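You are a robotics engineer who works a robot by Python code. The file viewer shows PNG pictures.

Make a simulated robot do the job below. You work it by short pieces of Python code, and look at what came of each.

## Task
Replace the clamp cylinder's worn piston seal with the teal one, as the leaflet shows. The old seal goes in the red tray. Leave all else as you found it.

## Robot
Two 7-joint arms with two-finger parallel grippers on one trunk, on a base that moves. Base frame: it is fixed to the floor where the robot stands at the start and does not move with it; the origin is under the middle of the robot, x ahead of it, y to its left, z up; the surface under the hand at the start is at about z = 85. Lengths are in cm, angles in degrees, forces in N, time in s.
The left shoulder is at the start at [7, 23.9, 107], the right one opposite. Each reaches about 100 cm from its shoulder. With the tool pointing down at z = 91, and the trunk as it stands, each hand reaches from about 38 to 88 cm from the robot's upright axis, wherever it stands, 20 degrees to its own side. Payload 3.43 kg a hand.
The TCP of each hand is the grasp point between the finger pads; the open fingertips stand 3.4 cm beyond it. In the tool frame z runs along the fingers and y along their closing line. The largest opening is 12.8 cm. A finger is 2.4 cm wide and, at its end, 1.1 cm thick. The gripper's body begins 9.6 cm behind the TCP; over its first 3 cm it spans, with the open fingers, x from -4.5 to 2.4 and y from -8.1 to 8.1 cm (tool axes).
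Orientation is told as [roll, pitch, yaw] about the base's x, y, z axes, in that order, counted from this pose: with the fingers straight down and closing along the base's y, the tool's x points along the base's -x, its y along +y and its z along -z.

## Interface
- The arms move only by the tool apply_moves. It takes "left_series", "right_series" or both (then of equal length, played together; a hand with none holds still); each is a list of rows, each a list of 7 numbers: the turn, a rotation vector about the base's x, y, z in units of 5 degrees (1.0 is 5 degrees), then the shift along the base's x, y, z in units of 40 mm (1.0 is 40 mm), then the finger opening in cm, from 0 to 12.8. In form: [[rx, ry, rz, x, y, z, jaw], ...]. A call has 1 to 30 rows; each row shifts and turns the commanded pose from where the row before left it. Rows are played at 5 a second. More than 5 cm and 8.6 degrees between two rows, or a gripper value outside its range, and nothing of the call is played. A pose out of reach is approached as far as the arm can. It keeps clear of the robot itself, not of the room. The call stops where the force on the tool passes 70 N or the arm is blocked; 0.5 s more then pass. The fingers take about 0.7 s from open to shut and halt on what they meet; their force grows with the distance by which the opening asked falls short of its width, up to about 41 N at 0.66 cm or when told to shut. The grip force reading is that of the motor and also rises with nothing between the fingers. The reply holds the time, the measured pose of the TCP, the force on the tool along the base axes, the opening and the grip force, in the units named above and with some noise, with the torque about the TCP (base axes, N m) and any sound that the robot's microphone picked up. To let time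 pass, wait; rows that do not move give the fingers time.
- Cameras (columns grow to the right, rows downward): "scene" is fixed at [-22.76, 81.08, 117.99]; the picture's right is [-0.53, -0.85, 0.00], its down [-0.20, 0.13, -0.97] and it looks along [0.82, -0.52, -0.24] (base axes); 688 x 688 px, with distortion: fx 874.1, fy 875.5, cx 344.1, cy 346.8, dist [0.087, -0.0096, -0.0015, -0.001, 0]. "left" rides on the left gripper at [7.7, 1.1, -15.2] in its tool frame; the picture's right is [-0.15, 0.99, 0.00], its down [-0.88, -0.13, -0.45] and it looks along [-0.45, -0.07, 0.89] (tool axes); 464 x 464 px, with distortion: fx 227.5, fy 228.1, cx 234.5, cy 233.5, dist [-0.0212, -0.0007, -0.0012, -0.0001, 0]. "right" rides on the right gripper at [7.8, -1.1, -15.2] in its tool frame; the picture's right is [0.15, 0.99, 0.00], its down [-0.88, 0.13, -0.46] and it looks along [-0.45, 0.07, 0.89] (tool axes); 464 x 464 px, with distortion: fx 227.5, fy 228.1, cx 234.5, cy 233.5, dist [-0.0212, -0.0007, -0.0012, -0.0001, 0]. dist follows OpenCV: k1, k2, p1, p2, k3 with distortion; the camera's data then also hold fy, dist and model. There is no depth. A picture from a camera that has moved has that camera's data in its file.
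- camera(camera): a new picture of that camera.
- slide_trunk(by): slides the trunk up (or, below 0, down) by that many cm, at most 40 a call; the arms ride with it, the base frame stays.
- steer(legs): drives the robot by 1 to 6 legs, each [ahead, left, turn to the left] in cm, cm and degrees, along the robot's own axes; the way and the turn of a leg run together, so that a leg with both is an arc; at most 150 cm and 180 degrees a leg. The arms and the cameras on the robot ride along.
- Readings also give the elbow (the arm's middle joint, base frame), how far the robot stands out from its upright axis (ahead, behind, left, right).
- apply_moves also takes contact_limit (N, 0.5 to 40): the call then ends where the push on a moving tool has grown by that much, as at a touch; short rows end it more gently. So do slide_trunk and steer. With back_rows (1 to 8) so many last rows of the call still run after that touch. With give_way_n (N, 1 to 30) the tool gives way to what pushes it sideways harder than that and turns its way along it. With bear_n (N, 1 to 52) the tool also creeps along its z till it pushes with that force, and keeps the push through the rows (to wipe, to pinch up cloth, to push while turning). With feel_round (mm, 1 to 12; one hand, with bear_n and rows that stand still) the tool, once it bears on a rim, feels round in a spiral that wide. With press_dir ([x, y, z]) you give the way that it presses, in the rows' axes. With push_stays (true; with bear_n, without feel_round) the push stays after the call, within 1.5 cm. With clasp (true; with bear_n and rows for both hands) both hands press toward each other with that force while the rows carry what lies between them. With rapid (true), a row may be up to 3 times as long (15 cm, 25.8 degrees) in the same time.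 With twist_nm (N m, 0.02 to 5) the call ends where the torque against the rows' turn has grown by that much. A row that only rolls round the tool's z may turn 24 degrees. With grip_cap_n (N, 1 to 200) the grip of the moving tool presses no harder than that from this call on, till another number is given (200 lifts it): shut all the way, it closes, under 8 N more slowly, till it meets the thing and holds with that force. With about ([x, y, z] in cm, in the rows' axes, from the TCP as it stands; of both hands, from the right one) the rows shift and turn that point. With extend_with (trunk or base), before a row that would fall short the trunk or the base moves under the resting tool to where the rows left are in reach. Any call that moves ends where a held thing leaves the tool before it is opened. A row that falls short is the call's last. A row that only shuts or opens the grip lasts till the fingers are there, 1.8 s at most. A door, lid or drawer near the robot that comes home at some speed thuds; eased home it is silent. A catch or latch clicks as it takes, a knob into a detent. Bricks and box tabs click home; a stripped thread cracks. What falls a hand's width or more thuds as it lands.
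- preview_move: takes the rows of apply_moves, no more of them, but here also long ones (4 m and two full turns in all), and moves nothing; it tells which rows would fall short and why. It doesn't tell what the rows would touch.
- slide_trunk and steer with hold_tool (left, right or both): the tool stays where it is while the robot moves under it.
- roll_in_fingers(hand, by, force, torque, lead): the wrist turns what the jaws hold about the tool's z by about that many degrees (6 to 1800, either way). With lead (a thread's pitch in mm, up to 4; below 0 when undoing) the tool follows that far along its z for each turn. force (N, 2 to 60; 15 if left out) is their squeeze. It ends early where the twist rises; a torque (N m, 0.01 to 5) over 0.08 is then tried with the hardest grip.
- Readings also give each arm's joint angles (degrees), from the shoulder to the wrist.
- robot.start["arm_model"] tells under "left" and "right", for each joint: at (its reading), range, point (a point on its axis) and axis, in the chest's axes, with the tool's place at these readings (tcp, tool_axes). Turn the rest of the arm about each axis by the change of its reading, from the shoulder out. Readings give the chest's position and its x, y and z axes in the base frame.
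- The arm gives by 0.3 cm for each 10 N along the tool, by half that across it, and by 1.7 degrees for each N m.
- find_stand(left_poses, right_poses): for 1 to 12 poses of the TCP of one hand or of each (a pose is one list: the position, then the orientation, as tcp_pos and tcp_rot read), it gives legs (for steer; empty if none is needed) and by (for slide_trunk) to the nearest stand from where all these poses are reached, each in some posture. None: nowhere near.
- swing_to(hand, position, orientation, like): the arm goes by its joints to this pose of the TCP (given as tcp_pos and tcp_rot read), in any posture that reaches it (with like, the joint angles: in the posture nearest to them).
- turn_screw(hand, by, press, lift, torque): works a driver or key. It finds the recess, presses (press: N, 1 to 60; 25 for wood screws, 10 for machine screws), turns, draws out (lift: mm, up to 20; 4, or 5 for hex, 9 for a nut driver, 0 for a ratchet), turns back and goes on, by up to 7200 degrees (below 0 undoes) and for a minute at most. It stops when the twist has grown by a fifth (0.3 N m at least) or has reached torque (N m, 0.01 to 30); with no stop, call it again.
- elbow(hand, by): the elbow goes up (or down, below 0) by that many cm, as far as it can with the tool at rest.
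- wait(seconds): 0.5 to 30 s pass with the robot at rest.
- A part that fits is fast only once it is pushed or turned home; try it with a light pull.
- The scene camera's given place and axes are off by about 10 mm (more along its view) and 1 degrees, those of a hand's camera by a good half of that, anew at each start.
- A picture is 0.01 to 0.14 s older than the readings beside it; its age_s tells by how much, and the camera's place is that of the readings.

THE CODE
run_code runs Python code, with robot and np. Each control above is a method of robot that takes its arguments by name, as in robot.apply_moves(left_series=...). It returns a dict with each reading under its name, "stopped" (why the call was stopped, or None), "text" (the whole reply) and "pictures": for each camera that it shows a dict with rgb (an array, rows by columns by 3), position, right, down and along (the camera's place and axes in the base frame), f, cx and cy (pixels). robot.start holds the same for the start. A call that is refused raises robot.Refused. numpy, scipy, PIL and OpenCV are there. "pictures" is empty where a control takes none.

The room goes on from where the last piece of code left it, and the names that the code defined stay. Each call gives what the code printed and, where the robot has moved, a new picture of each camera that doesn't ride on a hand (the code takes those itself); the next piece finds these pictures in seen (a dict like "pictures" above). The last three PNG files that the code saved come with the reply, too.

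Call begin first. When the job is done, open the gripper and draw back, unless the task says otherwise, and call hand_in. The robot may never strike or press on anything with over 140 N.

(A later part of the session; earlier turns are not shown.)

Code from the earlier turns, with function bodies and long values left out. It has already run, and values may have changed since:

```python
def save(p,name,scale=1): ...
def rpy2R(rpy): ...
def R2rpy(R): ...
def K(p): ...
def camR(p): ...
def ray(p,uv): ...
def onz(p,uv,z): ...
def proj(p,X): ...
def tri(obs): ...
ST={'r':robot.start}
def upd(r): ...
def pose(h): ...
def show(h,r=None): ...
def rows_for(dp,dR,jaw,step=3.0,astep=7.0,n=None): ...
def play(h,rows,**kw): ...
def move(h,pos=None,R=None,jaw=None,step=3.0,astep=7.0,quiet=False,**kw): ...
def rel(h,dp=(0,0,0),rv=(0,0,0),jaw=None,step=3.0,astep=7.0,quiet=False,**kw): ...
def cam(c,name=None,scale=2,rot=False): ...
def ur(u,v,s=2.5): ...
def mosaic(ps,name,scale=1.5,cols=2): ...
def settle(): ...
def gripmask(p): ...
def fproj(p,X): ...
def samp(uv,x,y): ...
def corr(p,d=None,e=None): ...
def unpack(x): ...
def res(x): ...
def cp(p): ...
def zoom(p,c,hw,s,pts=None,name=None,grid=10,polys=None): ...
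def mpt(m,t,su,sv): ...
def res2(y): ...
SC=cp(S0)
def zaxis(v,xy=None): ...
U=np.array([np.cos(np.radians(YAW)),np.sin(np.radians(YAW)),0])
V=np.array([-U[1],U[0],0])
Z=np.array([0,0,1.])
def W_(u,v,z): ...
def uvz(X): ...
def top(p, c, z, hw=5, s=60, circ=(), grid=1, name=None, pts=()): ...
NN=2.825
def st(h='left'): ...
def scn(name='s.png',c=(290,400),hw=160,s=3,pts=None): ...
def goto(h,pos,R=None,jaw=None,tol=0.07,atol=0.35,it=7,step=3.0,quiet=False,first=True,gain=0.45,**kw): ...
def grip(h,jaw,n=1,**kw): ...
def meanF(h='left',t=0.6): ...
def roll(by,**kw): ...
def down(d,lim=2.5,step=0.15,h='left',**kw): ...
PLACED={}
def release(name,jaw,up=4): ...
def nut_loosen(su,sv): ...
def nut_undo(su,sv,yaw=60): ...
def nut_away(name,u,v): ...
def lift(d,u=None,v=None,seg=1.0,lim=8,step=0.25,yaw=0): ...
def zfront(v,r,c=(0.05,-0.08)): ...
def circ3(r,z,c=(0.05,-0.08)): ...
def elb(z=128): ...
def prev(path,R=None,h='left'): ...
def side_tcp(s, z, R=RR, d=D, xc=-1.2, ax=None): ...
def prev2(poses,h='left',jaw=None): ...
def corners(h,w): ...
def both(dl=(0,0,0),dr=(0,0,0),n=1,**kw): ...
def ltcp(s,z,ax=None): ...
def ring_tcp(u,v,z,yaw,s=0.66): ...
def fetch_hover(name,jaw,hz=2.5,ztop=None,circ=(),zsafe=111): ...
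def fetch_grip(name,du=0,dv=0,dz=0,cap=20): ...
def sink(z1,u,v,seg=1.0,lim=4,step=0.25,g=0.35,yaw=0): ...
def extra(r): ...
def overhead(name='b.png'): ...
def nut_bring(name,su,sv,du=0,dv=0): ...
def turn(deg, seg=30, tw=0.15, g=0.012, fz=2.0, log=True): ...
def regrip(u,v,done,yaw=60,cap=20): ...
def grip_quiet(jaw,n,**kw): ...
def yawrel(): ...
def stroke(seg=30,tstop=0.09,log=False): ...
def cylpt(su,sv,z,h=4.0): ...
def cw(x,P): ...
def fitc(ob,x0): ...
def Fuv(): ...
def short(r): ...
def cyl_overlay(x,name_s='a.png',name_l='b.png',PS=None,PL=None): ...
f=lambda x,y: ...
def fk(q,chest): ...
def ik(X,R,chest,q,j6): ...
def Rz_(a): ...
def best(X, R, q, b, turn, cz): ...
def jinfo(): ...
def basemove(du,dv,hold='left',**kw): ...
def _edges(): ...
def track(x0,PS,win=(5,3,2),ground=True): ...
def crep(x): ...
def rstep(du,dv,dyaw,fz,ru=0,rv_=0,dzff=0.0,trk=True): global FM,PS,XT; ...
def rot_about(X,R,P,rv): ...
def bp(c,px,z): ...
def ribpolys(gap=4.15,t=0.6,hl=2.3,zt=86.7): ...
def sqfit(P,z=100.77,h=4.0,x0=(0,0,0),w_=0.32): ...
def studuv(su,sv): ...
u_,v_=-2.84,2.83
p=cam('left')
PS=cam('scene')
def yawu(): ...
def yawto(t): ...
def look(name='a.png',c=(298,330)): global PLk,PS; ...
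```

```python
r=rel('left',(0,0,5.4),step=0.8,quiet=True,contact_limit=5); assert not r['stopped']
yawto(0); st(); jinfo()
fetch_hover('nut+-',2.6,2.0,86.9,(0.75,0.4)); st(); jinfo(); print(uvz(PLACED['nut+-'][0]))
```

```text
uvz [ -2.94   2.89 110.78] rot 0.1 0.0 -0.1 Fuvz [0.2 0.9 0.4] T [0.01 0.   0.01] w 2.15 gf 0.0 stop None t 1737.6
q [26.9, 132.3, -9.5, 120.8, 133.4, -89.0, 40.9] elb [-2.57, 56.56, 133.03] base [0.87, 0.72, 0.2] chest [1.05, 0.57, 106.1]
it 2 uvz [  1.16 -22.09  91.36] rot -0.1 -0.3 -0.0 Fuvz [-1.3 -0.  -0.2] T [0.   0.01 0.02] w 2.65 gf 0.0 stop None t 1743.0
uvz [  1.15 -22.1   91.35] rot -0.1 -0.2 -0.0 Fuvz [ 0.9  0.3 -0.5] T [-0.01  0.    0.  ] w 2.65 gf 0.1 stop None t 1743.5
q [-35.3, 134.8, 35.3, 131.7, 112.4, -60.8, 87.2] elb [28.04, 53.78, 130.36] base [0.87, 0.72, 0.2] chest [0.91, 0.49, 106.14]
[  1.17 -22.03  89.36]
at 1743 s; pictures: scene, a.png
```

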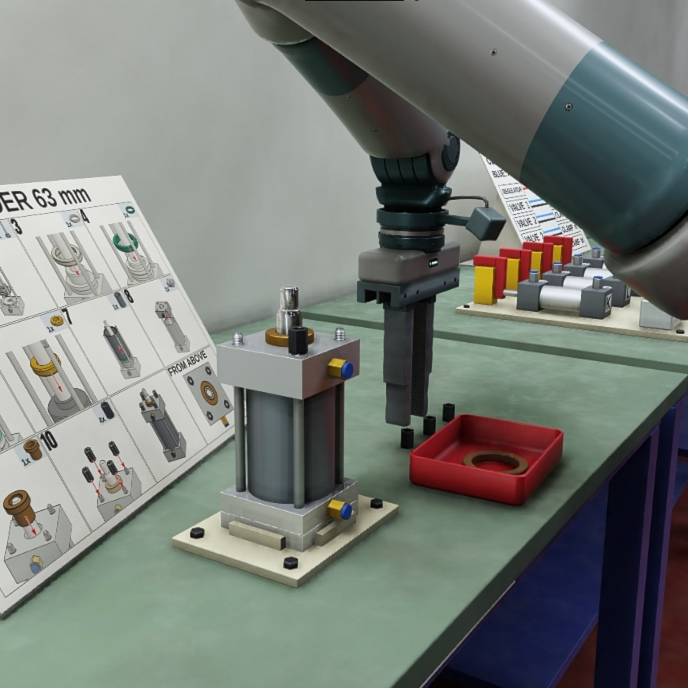

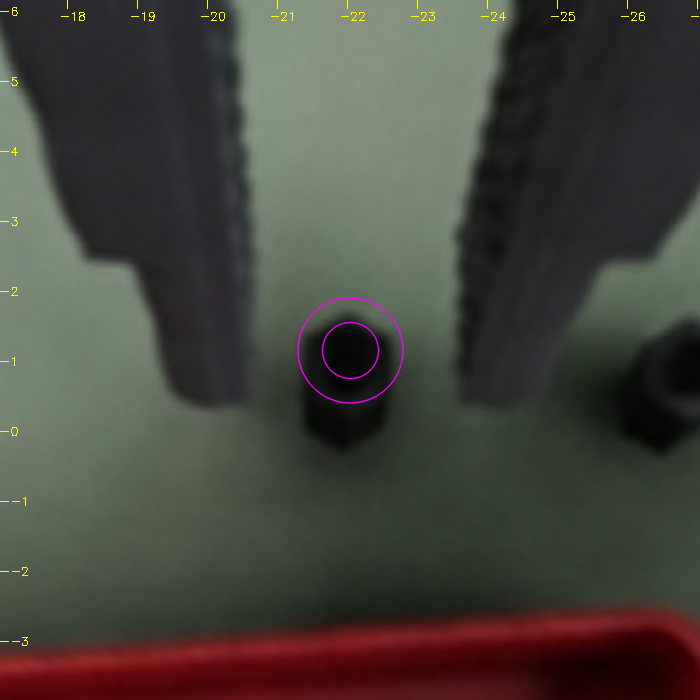

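```python
C0=np.array([-0.03,-0.02])
u_,v_=nut_bring('nut+-',1,-1,-0.03,0); st(); jinfo()
def hovercheck(su,sv,name='b.png'):
    global PS,PLk
    PLk=cam('left'); PS=cam('scene'); c=fproj(SC,W_(su*NN,sv*NN,102))
    mosaic([top(PLk,(0,0),100.77,5.5,60,[(C0[0]+a*NN,C0[1]+b*NN,0.48) for a in(-1,1) for b in(-1,1)]),zoom(PS,(int(c[0]),int(c[1])),41,8,grid=10)],name,1)
hovercheck(1,-1)
```

```text
it 7 uvz [  1.09 -22.12  89.34] rot 0.1 0.1 0.1 Fuvz [ 1.6 -1.1 -0.1] T [-0.    0.01 -0.01] w 2.65 gf 0.1 stop None t 1749.5
uvz [  1.13 -22.12  89.35] rot 0.2 0.2 -0.1 Fuvz [ 0.1 -0.6  1.4] T [-0.04  0.01 -0.01] w 1.25 gf 14.2 stop None t 1751.5
elbow [7.8, 60.02, 130.0] [7.4, 122.3, 15.5, 114.2, 128.7, -95.5, 113.2]
it 9 uvz [  2.94  -3.08 106.71] rot 0.4 -0.2 60.1 Fuvz [-0.  -0.8 -0.7] T [-0.    0.02  0.02] w 1.24 gf 19.6 stop None t 1765.0
uvz [  2.93  -3.08 106.72] rot 0.4 -0.2 60.1 Fuvz [ 0.5  0.4 -0.6] T [ 0.02  0.04 -0.02] w 1.24 gf 20.3 stop None t 1765.5
q [6.6, 119.5, 12.1, 119.7, 124.7, -91.1, 116.0] elb [8.19, 61.61, 127.92] base [0.87, 0.72, 0.2] chest [0.98, 0.55, 106.1]
Traceback (most recent call last):
  File "code125", line 7, in <module>
    hovercheck(1,-1)
    ~~~~~~~~~~^^^^^^
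  File "code125", line 6, in hovercheck
    mosaic([top(PLk,(0,0),100.77,5.5,60,[(C0[0]+a*NN,C0[1]+b*NN,0.48) for a in(-1,1) for b in(-1,1)]),zoom(PS,(int(c[0]),int(c[1])),41,8,grid=10)],name,1)
    ~~~~~~^^^^^^^^^^^^^^^^^^^^^^^^^^^^^^^^^^^^^^^^^^^^^^^^^^^^^^^^^^^^^^^^^^^^^^^^^^^^^^^^^^^^^^^^^^^^^^^^^^^^^^^^^^^^^^^^^^^^^^^^^^^^^^^^^^^^^^^^^^^^^^^^
  File "code7", line 5, in mosaic
    Image.fromarray(np.vstack([np.hstack(ims[i:i+cols]) for i in range(0,len(ims),cols)])).save(name)
                               ~~~~~~~~~^^^^^^^^^^^^^^^
ValueError: all the input array dimensions except for the concatenation axis must match exactly, but along dimension 0, the array at index 0 has size 660 and the array at index 1 has size 656
at 1765 s; pictures: scene, a.png
```

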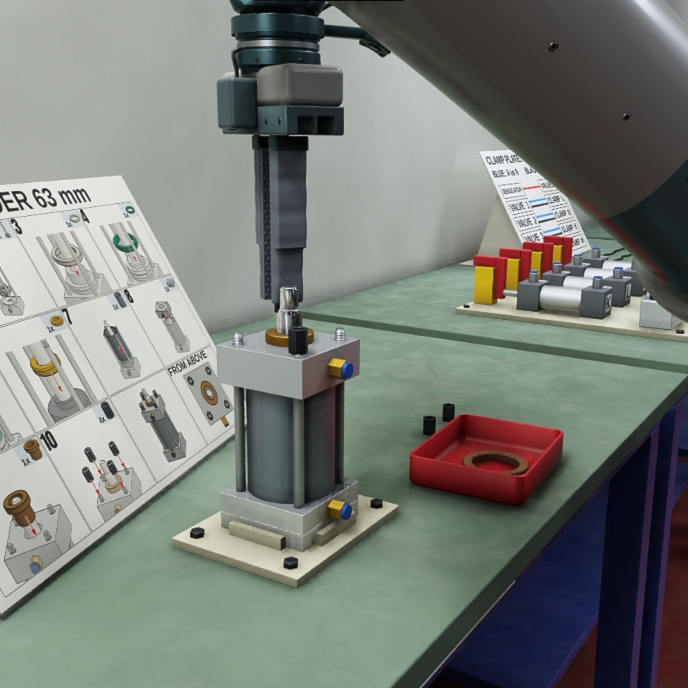

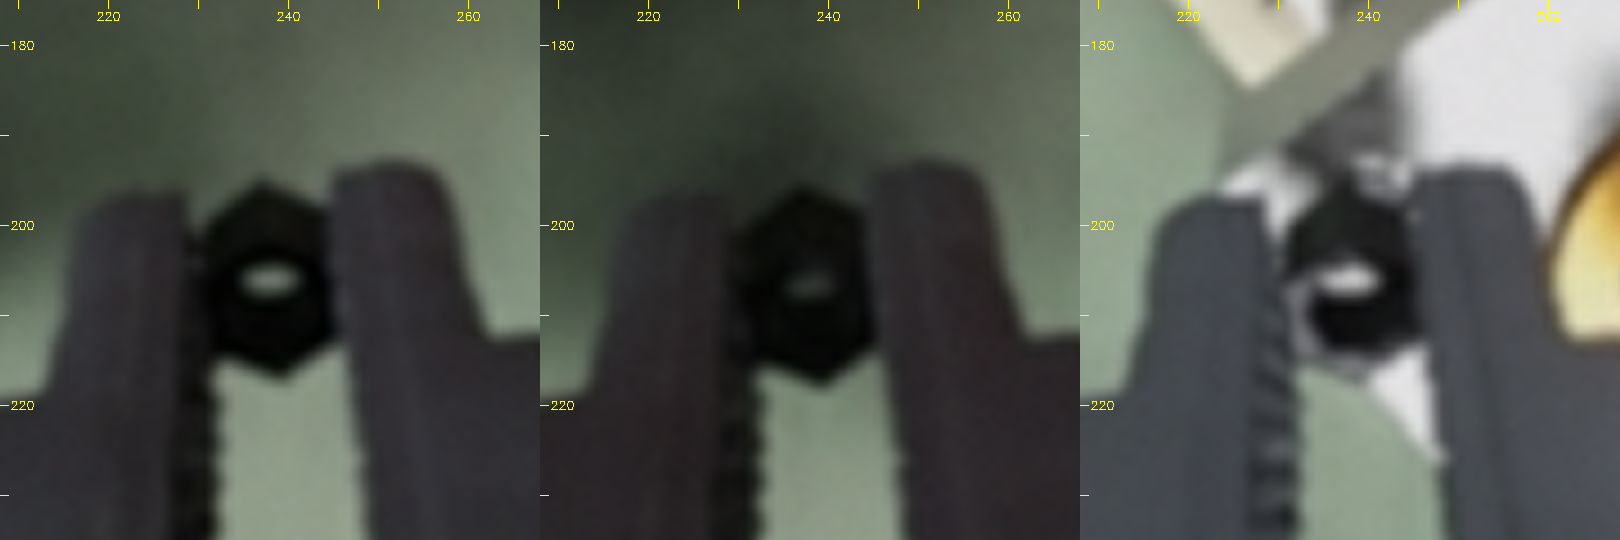

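```python
def hovercheck(su,sv,name='b.png'):
    global PS,PLk
    PLk=cam('left'); PS=cam('scene'); c=fproj(SC,W_(su*NN,sv*NN,102))
    mosaic([top(PLk,(0,0),100.77,5,72,[(C0[0]+a*NN,C0[1]+b*NN,0.48) for a in(-1,1) for b in(-1,1)]),zoom(PS,(int(c[0]),int(c[1])),45,8,grid=10)],name,1)
hovercheck(1,-1)
```

```text
at 1765 s; pictures: b.png
```

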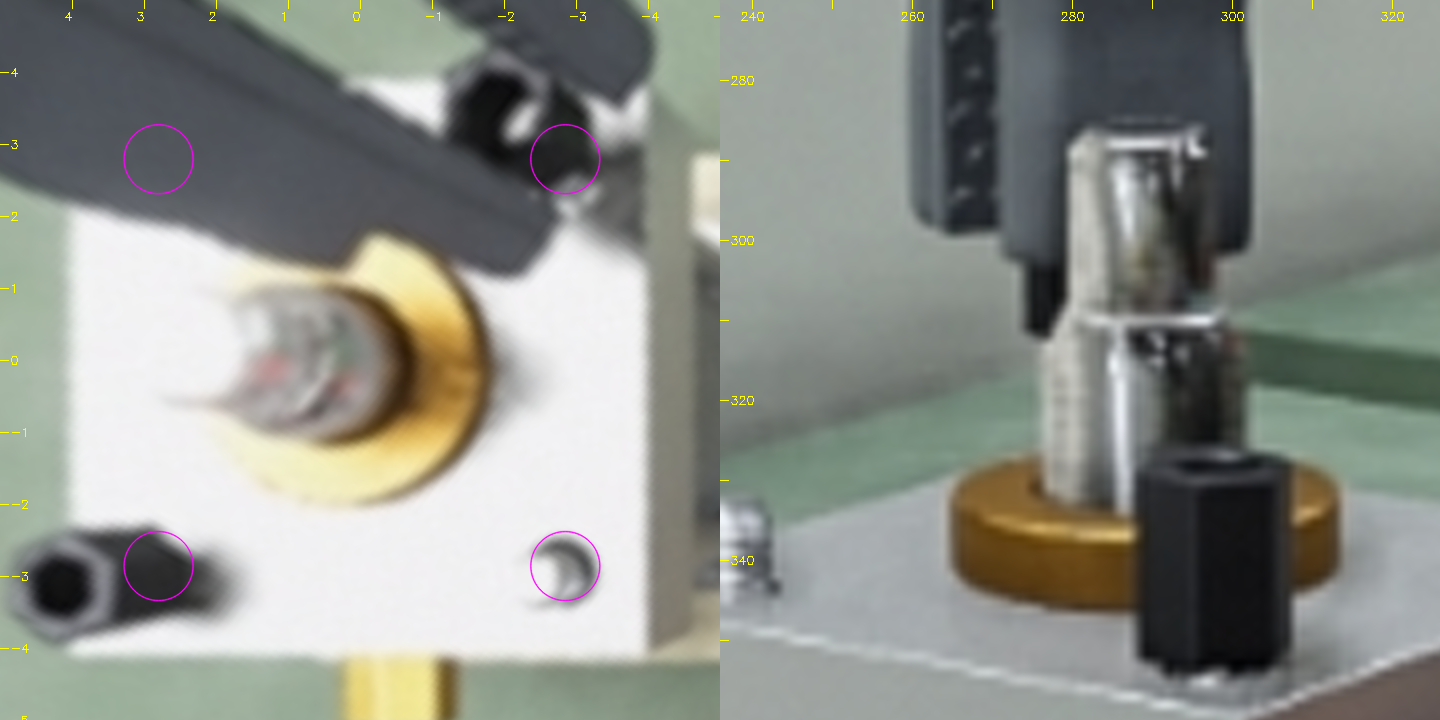

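```python
goto('left',W_(2.80,-2.80,106.5),60,tol=0.06,atol=0.35,it=6,gain=0.35,contact_limit=3); settle(); st()
hovercheck(1,-1)
```

```text
it 3 uvz [  2.8   -2.82 106.43] rot 0.1 0.0 60.0 Fuvz [-0.   1.1  1. ] T [-0.01  0.02 -0.01] w 1.24 gf 20.0 stop None t 1768.2
uvz [  2.78  -2.83 106.43] rot 0.1 0.1 60.0 Fuvz [-0.2 -0.9 -0.1] T [-0.01 -0.   -0.02] w 1.24 gf 20.6 stop None t 1768.7
at 1769 s; pictures: scene, b.png
```

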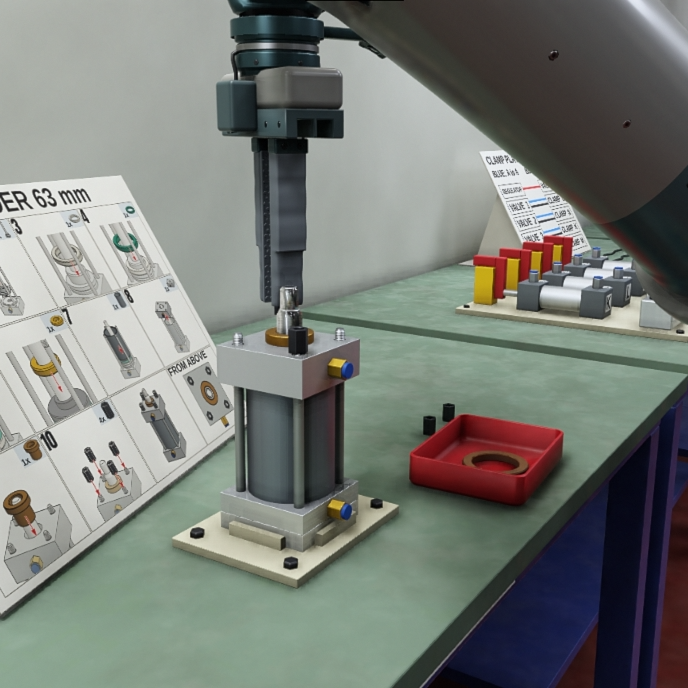

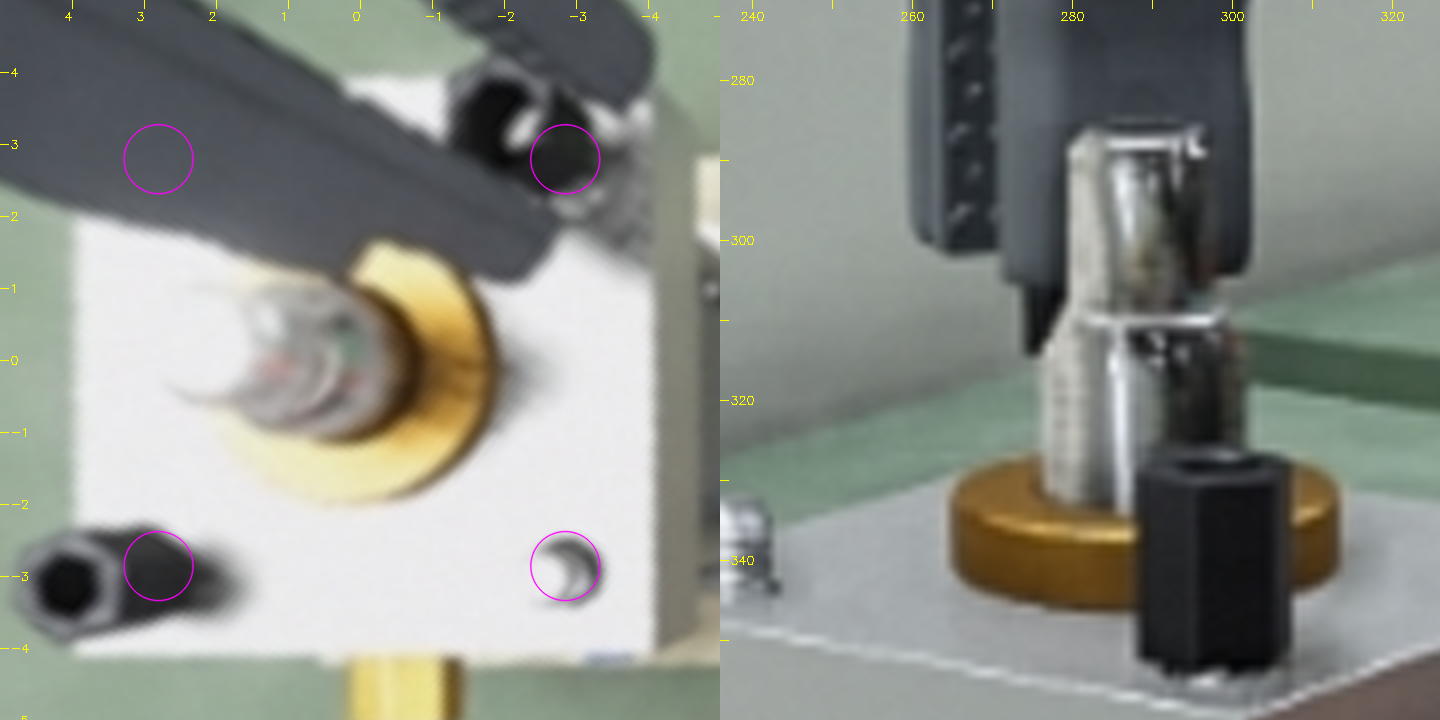

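```python
r=down(0.9,lim=2.5,step=0.1); print(meanF()); st()
hovercheck(1,-1)
```

```text
left pos [38.38, 46.6, 105.57] rot [0.2, 0.0, 84.6] F [-2.2, 0.7, 1.0] T [0.06, 0.01, 0.01] w 1.24 gf 20.1 stop stopped in row 9 (left hand): the force on the tool changed by as much as was asked; the commanded pose now lies on the row's line, as far along as the tool got t 1771.3
[-0.85  2.03 -0.04]
uvz [  2.8   -2.66 105.57] rot 0.0 0.2 60.0 Fuvz [-1.5  1.9 -0.4] T [0.11 0.06 0.03] w 1.24 gf 19.9 stop None t 1771.9
at 1772 s; pictures: scene, b.png
```

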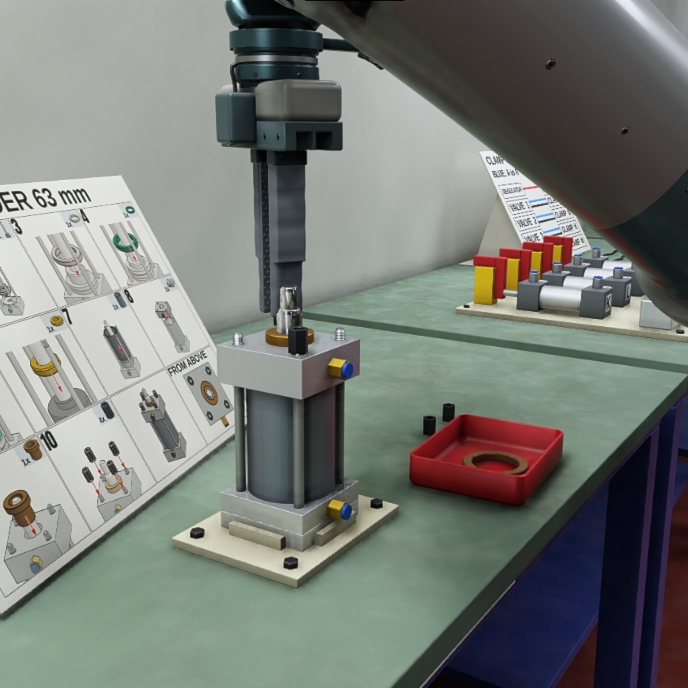

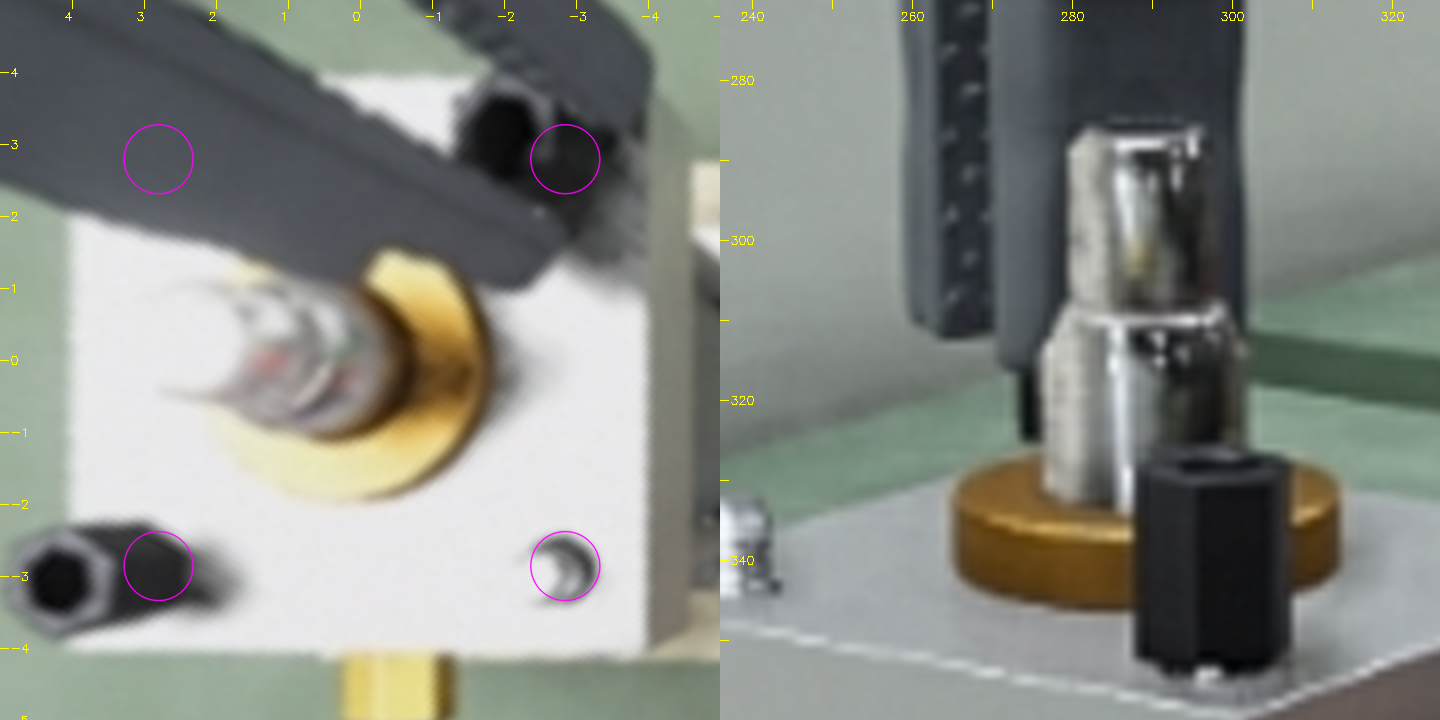

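```python
def nudge(target=2.5,n=6):
    F=meanF()
    for i in range(n):
        if F[2]>target: break
        r=rel('left',0.008*(F[0]*U+F[1]*V)-0.05*Z,quiet=True); F=meanF(); print(F.round(1),uvz(pose('left')[0]))
    return F
def pulltest(n=4):
    z0=pose('left')[0][2]; k=0
    for i in range(n):
        r=rel('left',(0,0,0.08),quiet=True); k+=1; F=meanF(); print('pull',F.round(1),round(pose('left')[0][2]-z0,2))
        if F[2]<-4: break
    rel('left',(0,0,-0.08*k+0.04),quiet=True); print(meanF().round(1)); st()
    return F[2]<-4
nudge()
assert yawu()>50
r=turn(180); assert not short(r); jinfo()
print(pulltest())
hovercheck(1,-1)
```

```text
[-1.2  2.1  0. ] [  2.8   -2.66 105.57]
[-0.9  2.1  2. ] [  2.8   -2.66 105.57]
[1.9 1.9 2.5] [  2.79  -2.65 105.57]
[1.4 3.1 5.1] [  2.79  -2.66 105.57]
uvz [  2.83  -2.7  105.56] rot -0.1 0.1 30.3 Fuvz [0.3 0.9 4.2] T [-0.01  0.02  0.03] w 1.24 gf 20.0 stop None t 1777.7
uvz [  2.83  -2.74 105.55] rot -0.2 -0.1 0.4 Fuvz [ 1.2 -1.5  5.1] T [-0.01  0.    0.01] w 1.24 gf 19.3 stop None t 1779.0
uvz [  2.8   -2.79 105.52] rot -0.1 -0.1 -29.8 Fuvz [ 2.1 -2.7  4.6] T [-0.1  -0.04  0.02] w 1.24 gf 19.9 stop None t 1780.3
uvz [  2.78  -2.8  105.51] rot -0.2 -0.2 -59.7 Fuvz [-0.1 -4.3  0.8] T [-0.03 -0.03  0.03] w 1.24 gf 19.9 stop None t 1781.7
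uvz [  2.77  -2.88 105.54] rot -0.3 -0.1 -89.9 Fuvz [-2.  -1.6  1.4] T [-0.01  0.03  0.01] w 1.24 gf 20.1 stop None t 1783.0
uvz [  2.73  -2.88 105.53] rot -0.3 -0.1 -119.8 Fuvz [-2.5 -1.1  2.6] T [-0.    0.01 -0.01] w 1.24 gf 19.7 stop None t 1784.4
q [-7.8, 105.6, 36.7, 120.8, 118.9, -105.1, -54.4] elb [12.12, 65.36, 118.88] base [0.87, 0.72, 0.2] chest [0.98, 0.5, 106.03]
pull [-2.5 -1.1  3. ] 0.0
pull [-3.5 -2.8  0.4] 0.0
pull [-2.8 -2.3 -1.5] 0.0
pull [-2.4 -2.5 -4. ] 0.0
[-2.  -1.8  0.2]
uvz [  2.79  -2.86 105.53] rot -0.3 -0.2 -119.9 Fuvz [-2.4 -1.7  0.6] T [-0.05  0.11  0.02] w 1.24 gf 19.9 stop None t 1789.0
True
at 1789 s; pictures: scene, b.png
```

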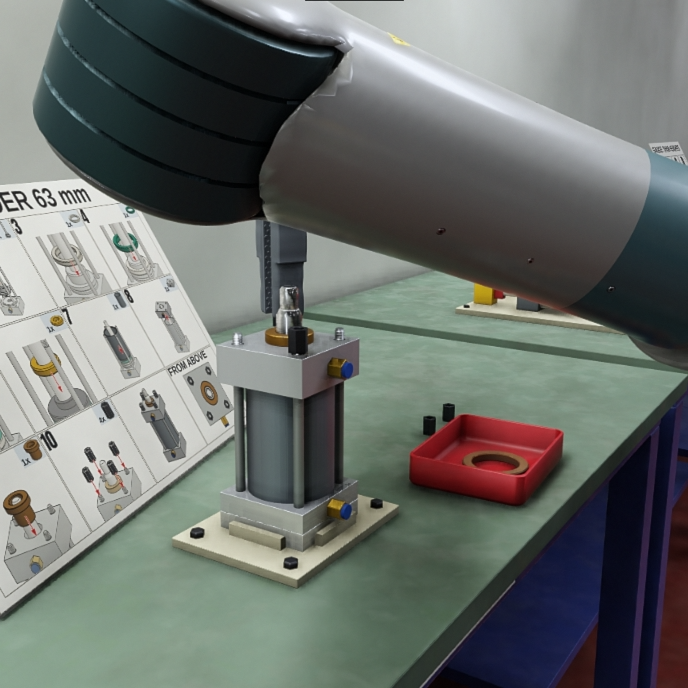

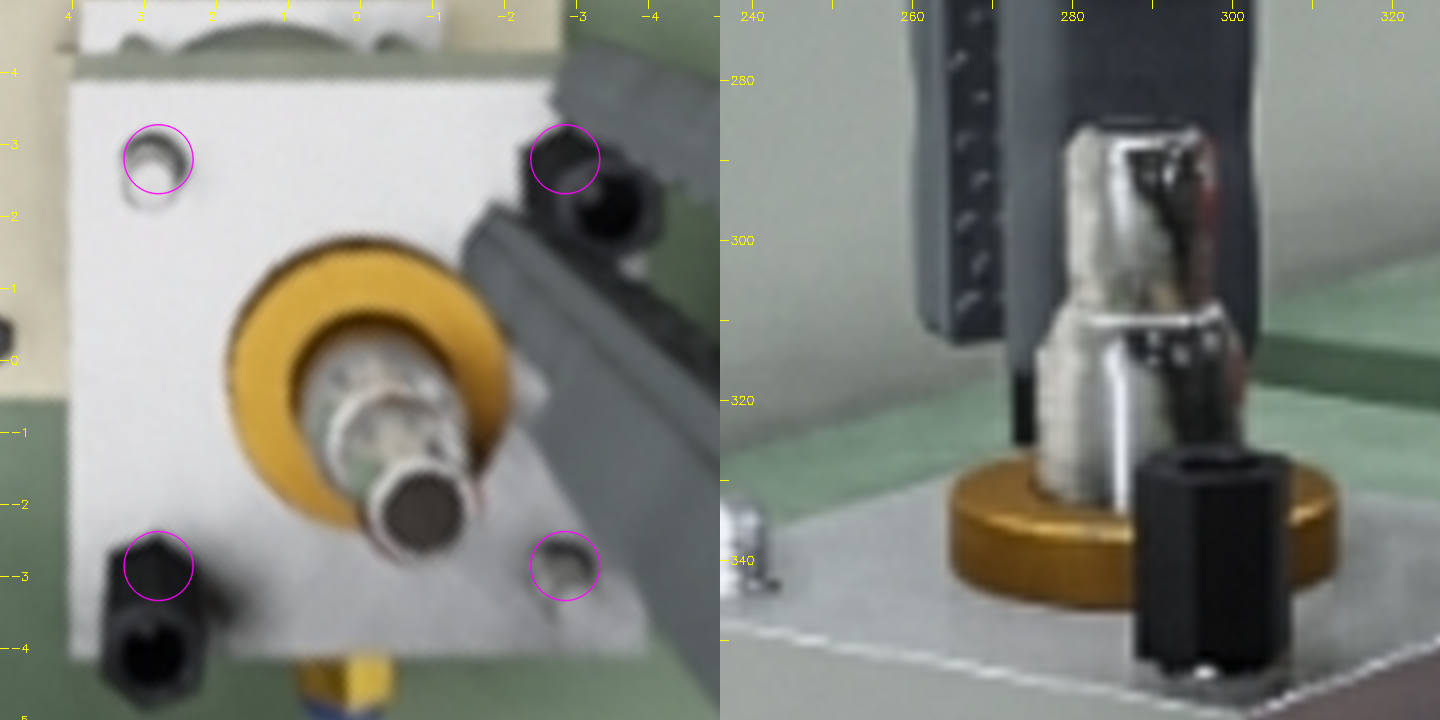

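```python
for i in range(2):
    r=roll(360,force=20,lead=1.25); jinfo(); look('ab'[i]+'.png',(282,315))
    pz=uvz(pose('left')[0])
    if r['stopped'] or np.hypot(pz[0]-2.8,pz[1]+2.8)>0.25 or 'fingers rolled: 360' not in r['text']: print('check'); break
```

```text
[] ['fingers rolled: 360.0', 'strokes: 4']
uvz [  2.81  -2.66 105.43] rot -0.1 0.3 -120.0 Fuvz [ 0.6  0.1 -0.6] T [0. 0. 0.] w 2.16 gf 0.1 stop None t 1814.0
q [2.9, 111.7, 20.8, 121.0, 120.7, -97.8, -58.9] elb [9.73, 63.85, 122.83] base [0.87, 0.72, 0.2] chest [0.88, 0.56, 105.97]
[] ['fingers rolled: 360.0', 'strokes: 4']
uvz [  2.87  -2.68 105.41] rot -0.2 0.6 -120.1 Fuvz [-0.7 -0.   0.3] T [-0.01  0.02  0.02] w 2.16 gf 0.0 stop None t 1839.9
q [4.7, 114.0, 17.0, 121.2, 121.3, -95.3, -60.4] elb [9.26, 63.09, 124.41] base [0.86, 0.73, 0.2] chest [0.87, 0.56, 105.97]
at 1840 s; pictures: scene, a.png, b.png
```

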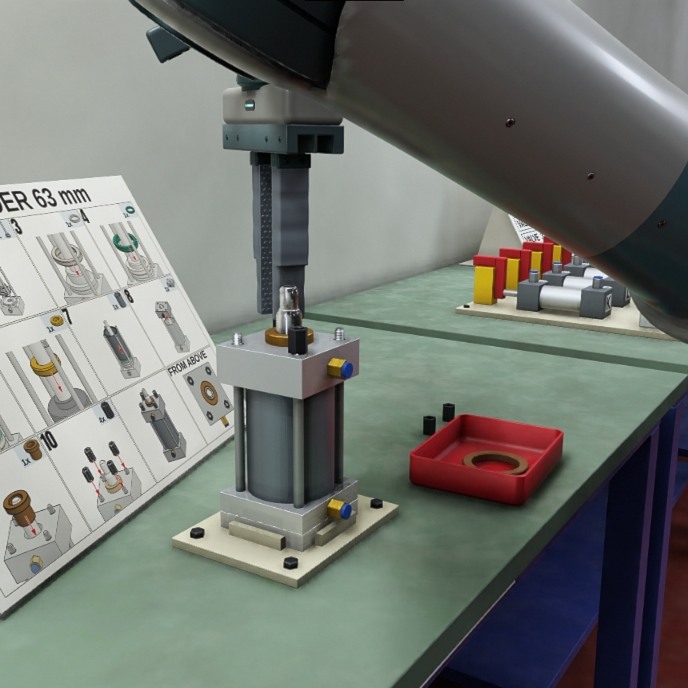

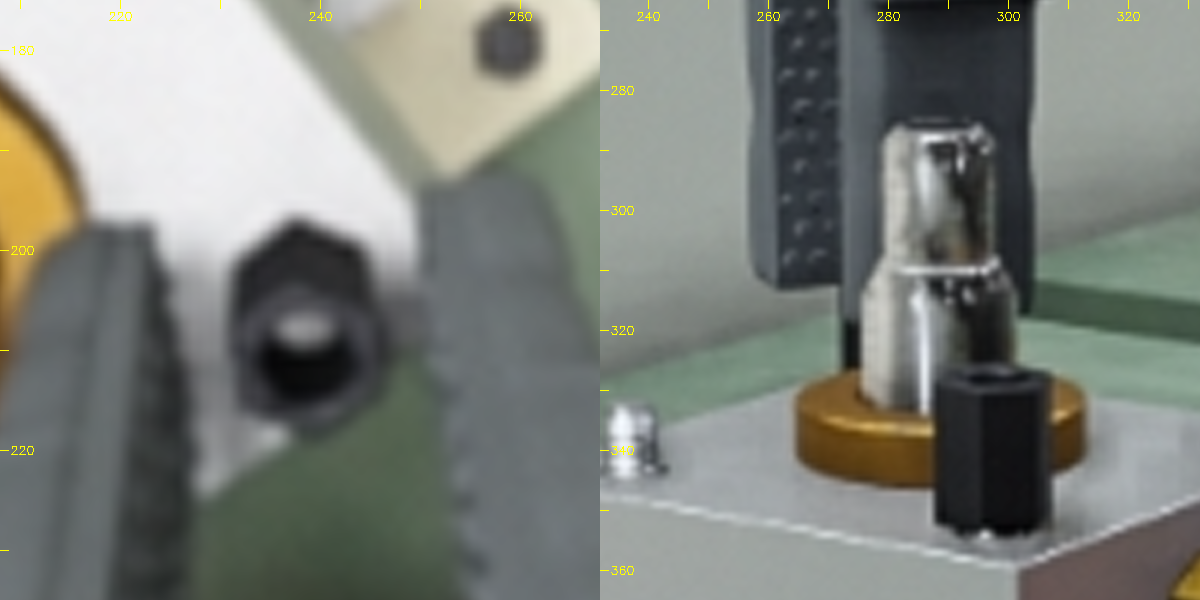

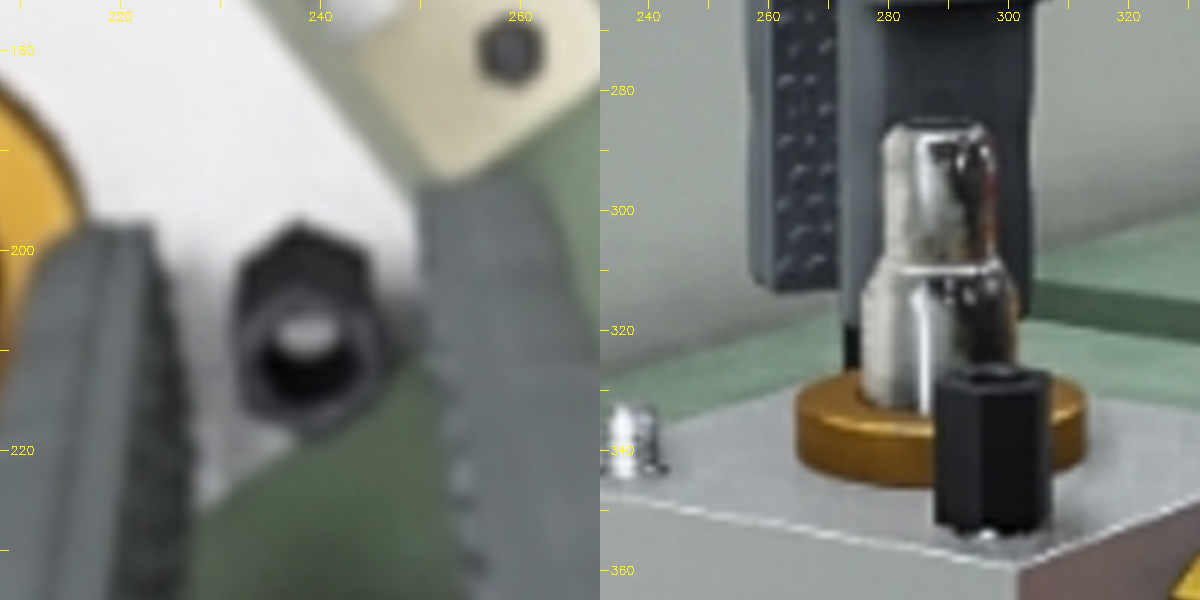

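```python
r=rel('left',(0,0,5.6),step=0.8,quiet=True,contact_limit=5); assert not r['stopped']
yawto(0); st(); jinfo()
fetch_hover('nut--',2.6,2.0,86.9,(0.75,0.4)); st(); jinfo(); print(uvz(PLACED['nut--'][0]))
```

```text
uvz [  2.83  -2.79 110.89] rot -0.1 0.6 0.3 Fuvz [-0.4 -0.1 -0.1] T [0.01 0.   0.01] w 2.16 gf 0.0 stop None t 1847.9
q [9.8, 132.3, 3.4, 114.6, 134.5, -85.6, 45.0] elb [5.85, 55.92, 135.01] base [0.87, 0.72, 0.2] chest [0.86, 0.51, 106.01]
it 0 uvz [  1.04 -26.89  91.25] rot -0.2 0.0 -0.2 Fuvz [ 1.2 -0.2  0.7] T [0.   0.01 0.03] w 2.63 gf 0.1 stop None t 1852.2
uvz [  1.06 -26.89  91.23] rot -0.3 -0.1 -0.0 Fuvz [-0.5 -0.2  0.4] T [ 0.02 -0.01  0.02] w 2.63 gf 0.1 stop None t 1852.7
q [-42.6, 138.5, 44.8, 128.8, 112.4, -62.8, 92.5] elb [32.2, 51.42, 129.28] base [0.87, 0.72, 0.2] chest [0.99, 0.53, 106.02]
[  1.   -26.88  89.23]
at 1853 s; pictures: scene, a.png
```

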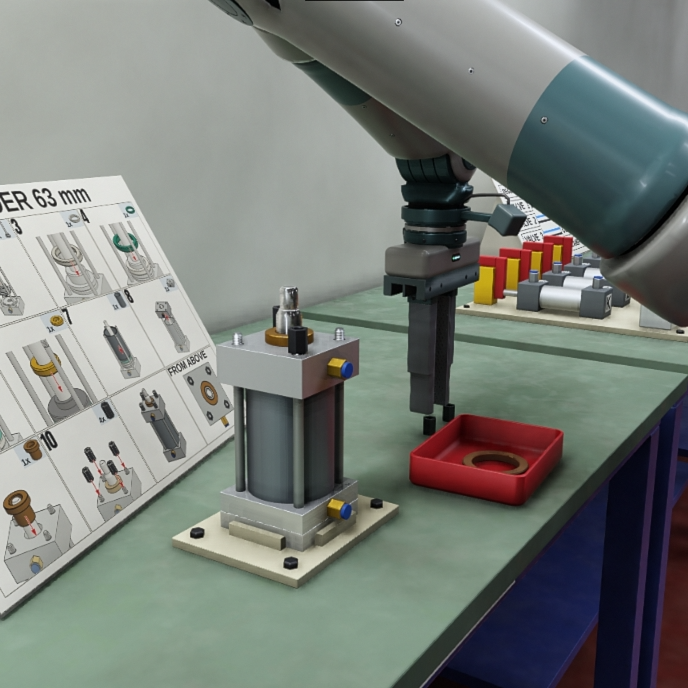

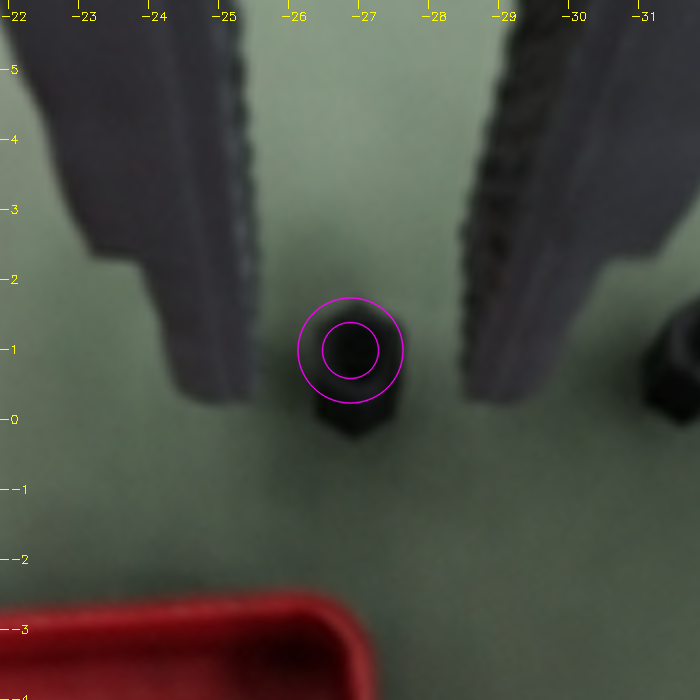

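```python
C0=np.array([-0.03,0.05])
u_,v_=nut_bring('nut--',-1,-1,0.0,-0.13); st(); jinfo()
hovercheck(-1,-1)
```

```text
it 7 uvz [  1.03 -27.05  89.39] rot 0.0 0.1 -0.0 Fuvz [ 0.1 -0.2 -0.7] T [-0.01 -0.    0.03] w 2.63 gf 0.2 stop None t 1858.5
uvz [  1.01 -27.09  89.42] rot 0.2 -0.1 -0.0 Fuvz [-0.1  0.4  0.8] T [0.   0.01 0.  ] w 1.26 gf 14.3 stop None t 1860.5
elbow [2.52, 58.66, 131.54] [18.7, 126.5, 7.1, 122.2, 134.1, -92.9, 113.9]
it 9 uvz [ -2.93  -2.86 106.63] rot -0.2 -0.3 60.1 Fuvz [-0.3 -0.9 -0.1] T [ 0.03  0.05 -0.02] w 1.25 gf 19.5 stop None t 1874.6
uvz [ -2.94  -2.84 106.63] rot -0.2 -0.3 60.1 Fuvz [-0.1  0.7 -0.2] T [-0.   -0.01  0.01] w 1.25 gf 19.6 stop None t 1875.1
q [18.5, 123.6, 3.3, 128.3, 129.2, -87.5, 117.4] elb [3.19, 60.03, 129.86] base [0.87, 0.72, 0.2] chest [0.9, 0.56, 105.98]
at 1875 s; pictures: scene, a.png, b.png
```

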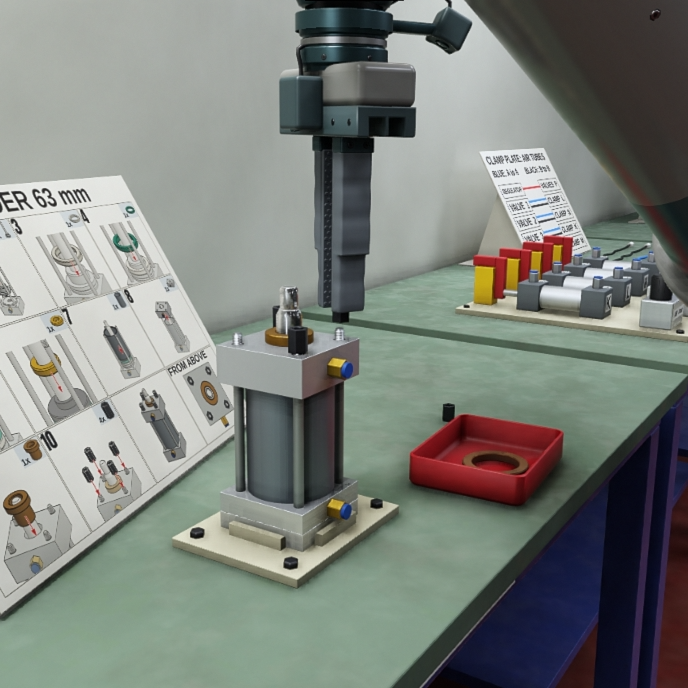

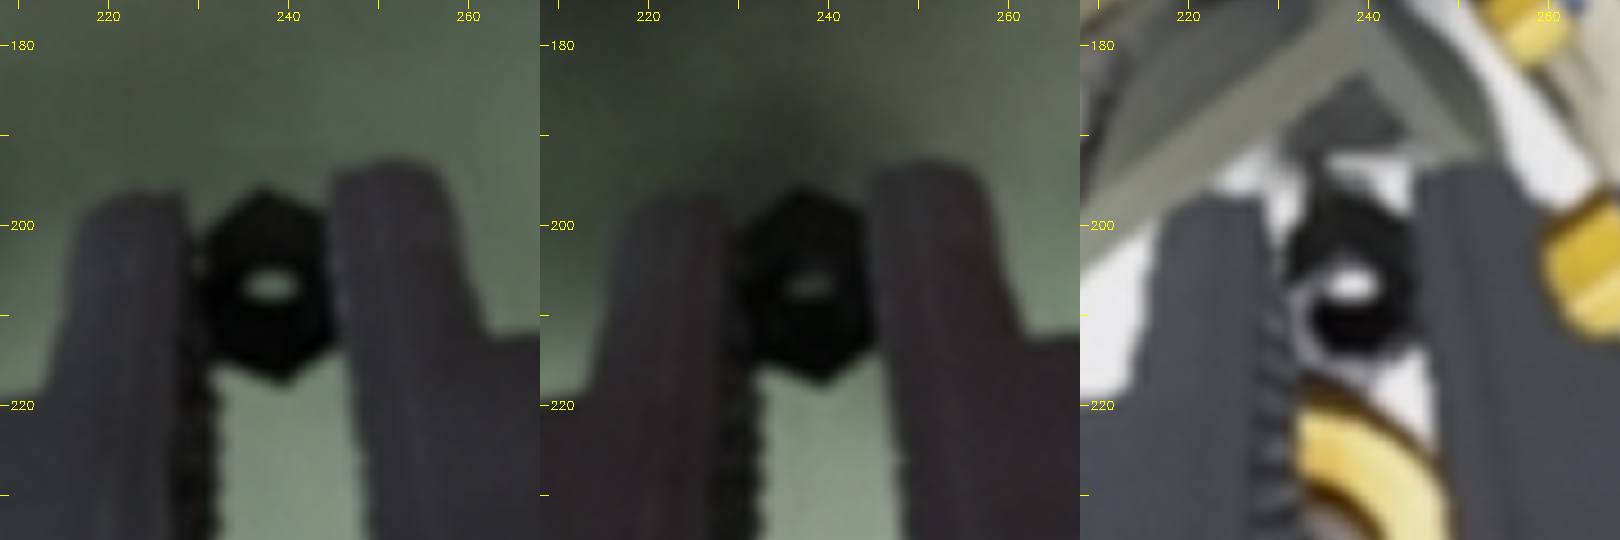

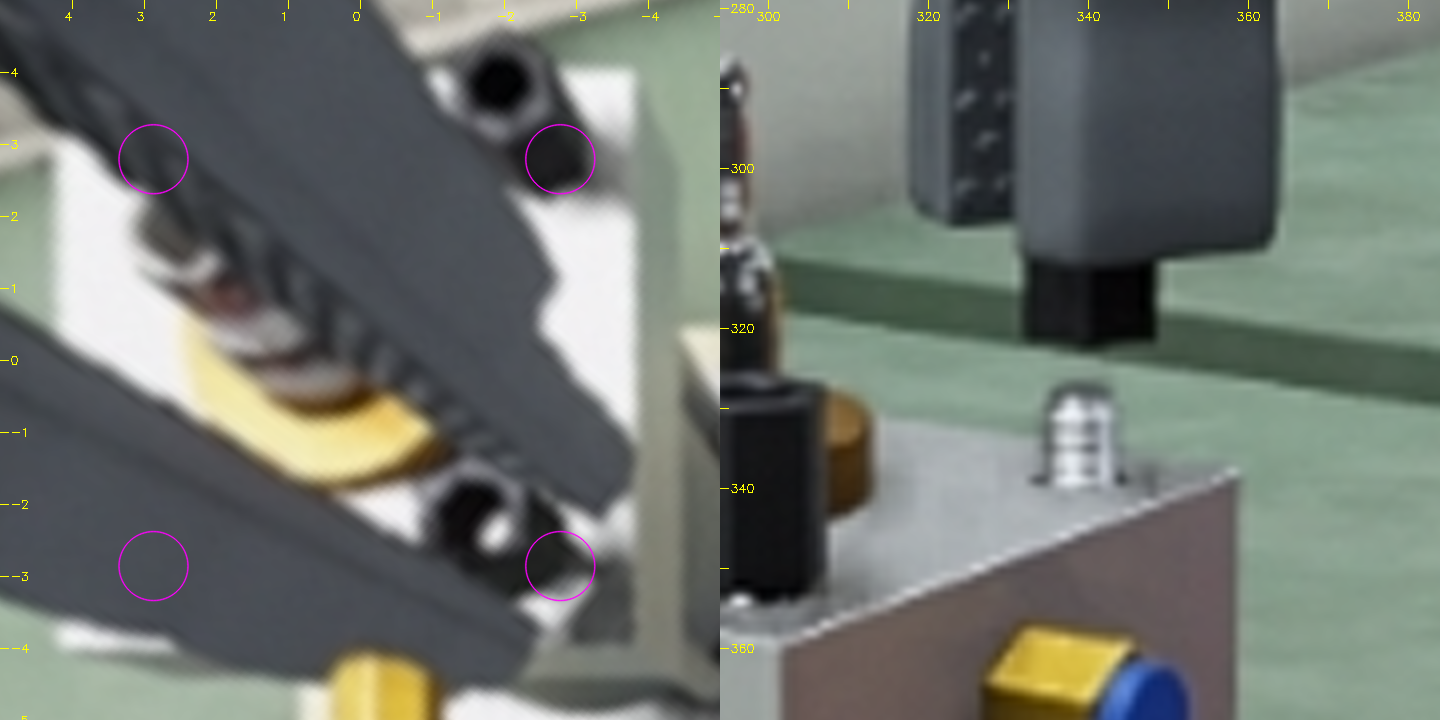

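```python
goto('left',W_(-2.83,-2.68,106.5),60,tol=0.06,atol=0.35,it=6,gain=0.35,contact_limit=3); settle(); st()
hovercheck(-1,-1,'a.png')
r=down(0.9,lim=2.5,step=0.1); print(meanF()); st()
hovercheck(-1,-1)
```

```text
it 6 uvz [ -2.83  -2.62 106.57] rot -0.1 -0.1 60.0 Fuvz [-0.3  0.1 -1.6] T [0.02 0.   0.  ] w 1.25 gf 19.9 stop None t 1879.2
uvz [ -2.82  -2.62 106.57] rot -0.1 -0.1 60.0 Fuvz [-0.1  0.3  0. ] T [-0.   -0.01  0.01] w 1.25 gf 19.9 stop None t 1879.7
left pos [33.26, 44.23, 105.58] rot [-0.1, -0.1, 84.6] F [2.3, -0.1, -0.2] T [0.01, 0.0, -0.02] w 1.25 gf 19.6 stop stopped in row 9 (left hand): the force on the tool changed by as much as was asked; the commanded pose now lies on the row's line, as far along as the tool got t 1882.1
[-0.9  -0.02 -0.55]
uvz [ -2.82  -2.7  105.58] rot 0.0 -0.1 60.0 Fuvz [-3.6 -0.2 -0.7] T [ 0.    0.   -0.02] w 1.25 gf 19.4 stop None t 1882.7
at 1883 s; pictures: scene, a.png, b.png
```

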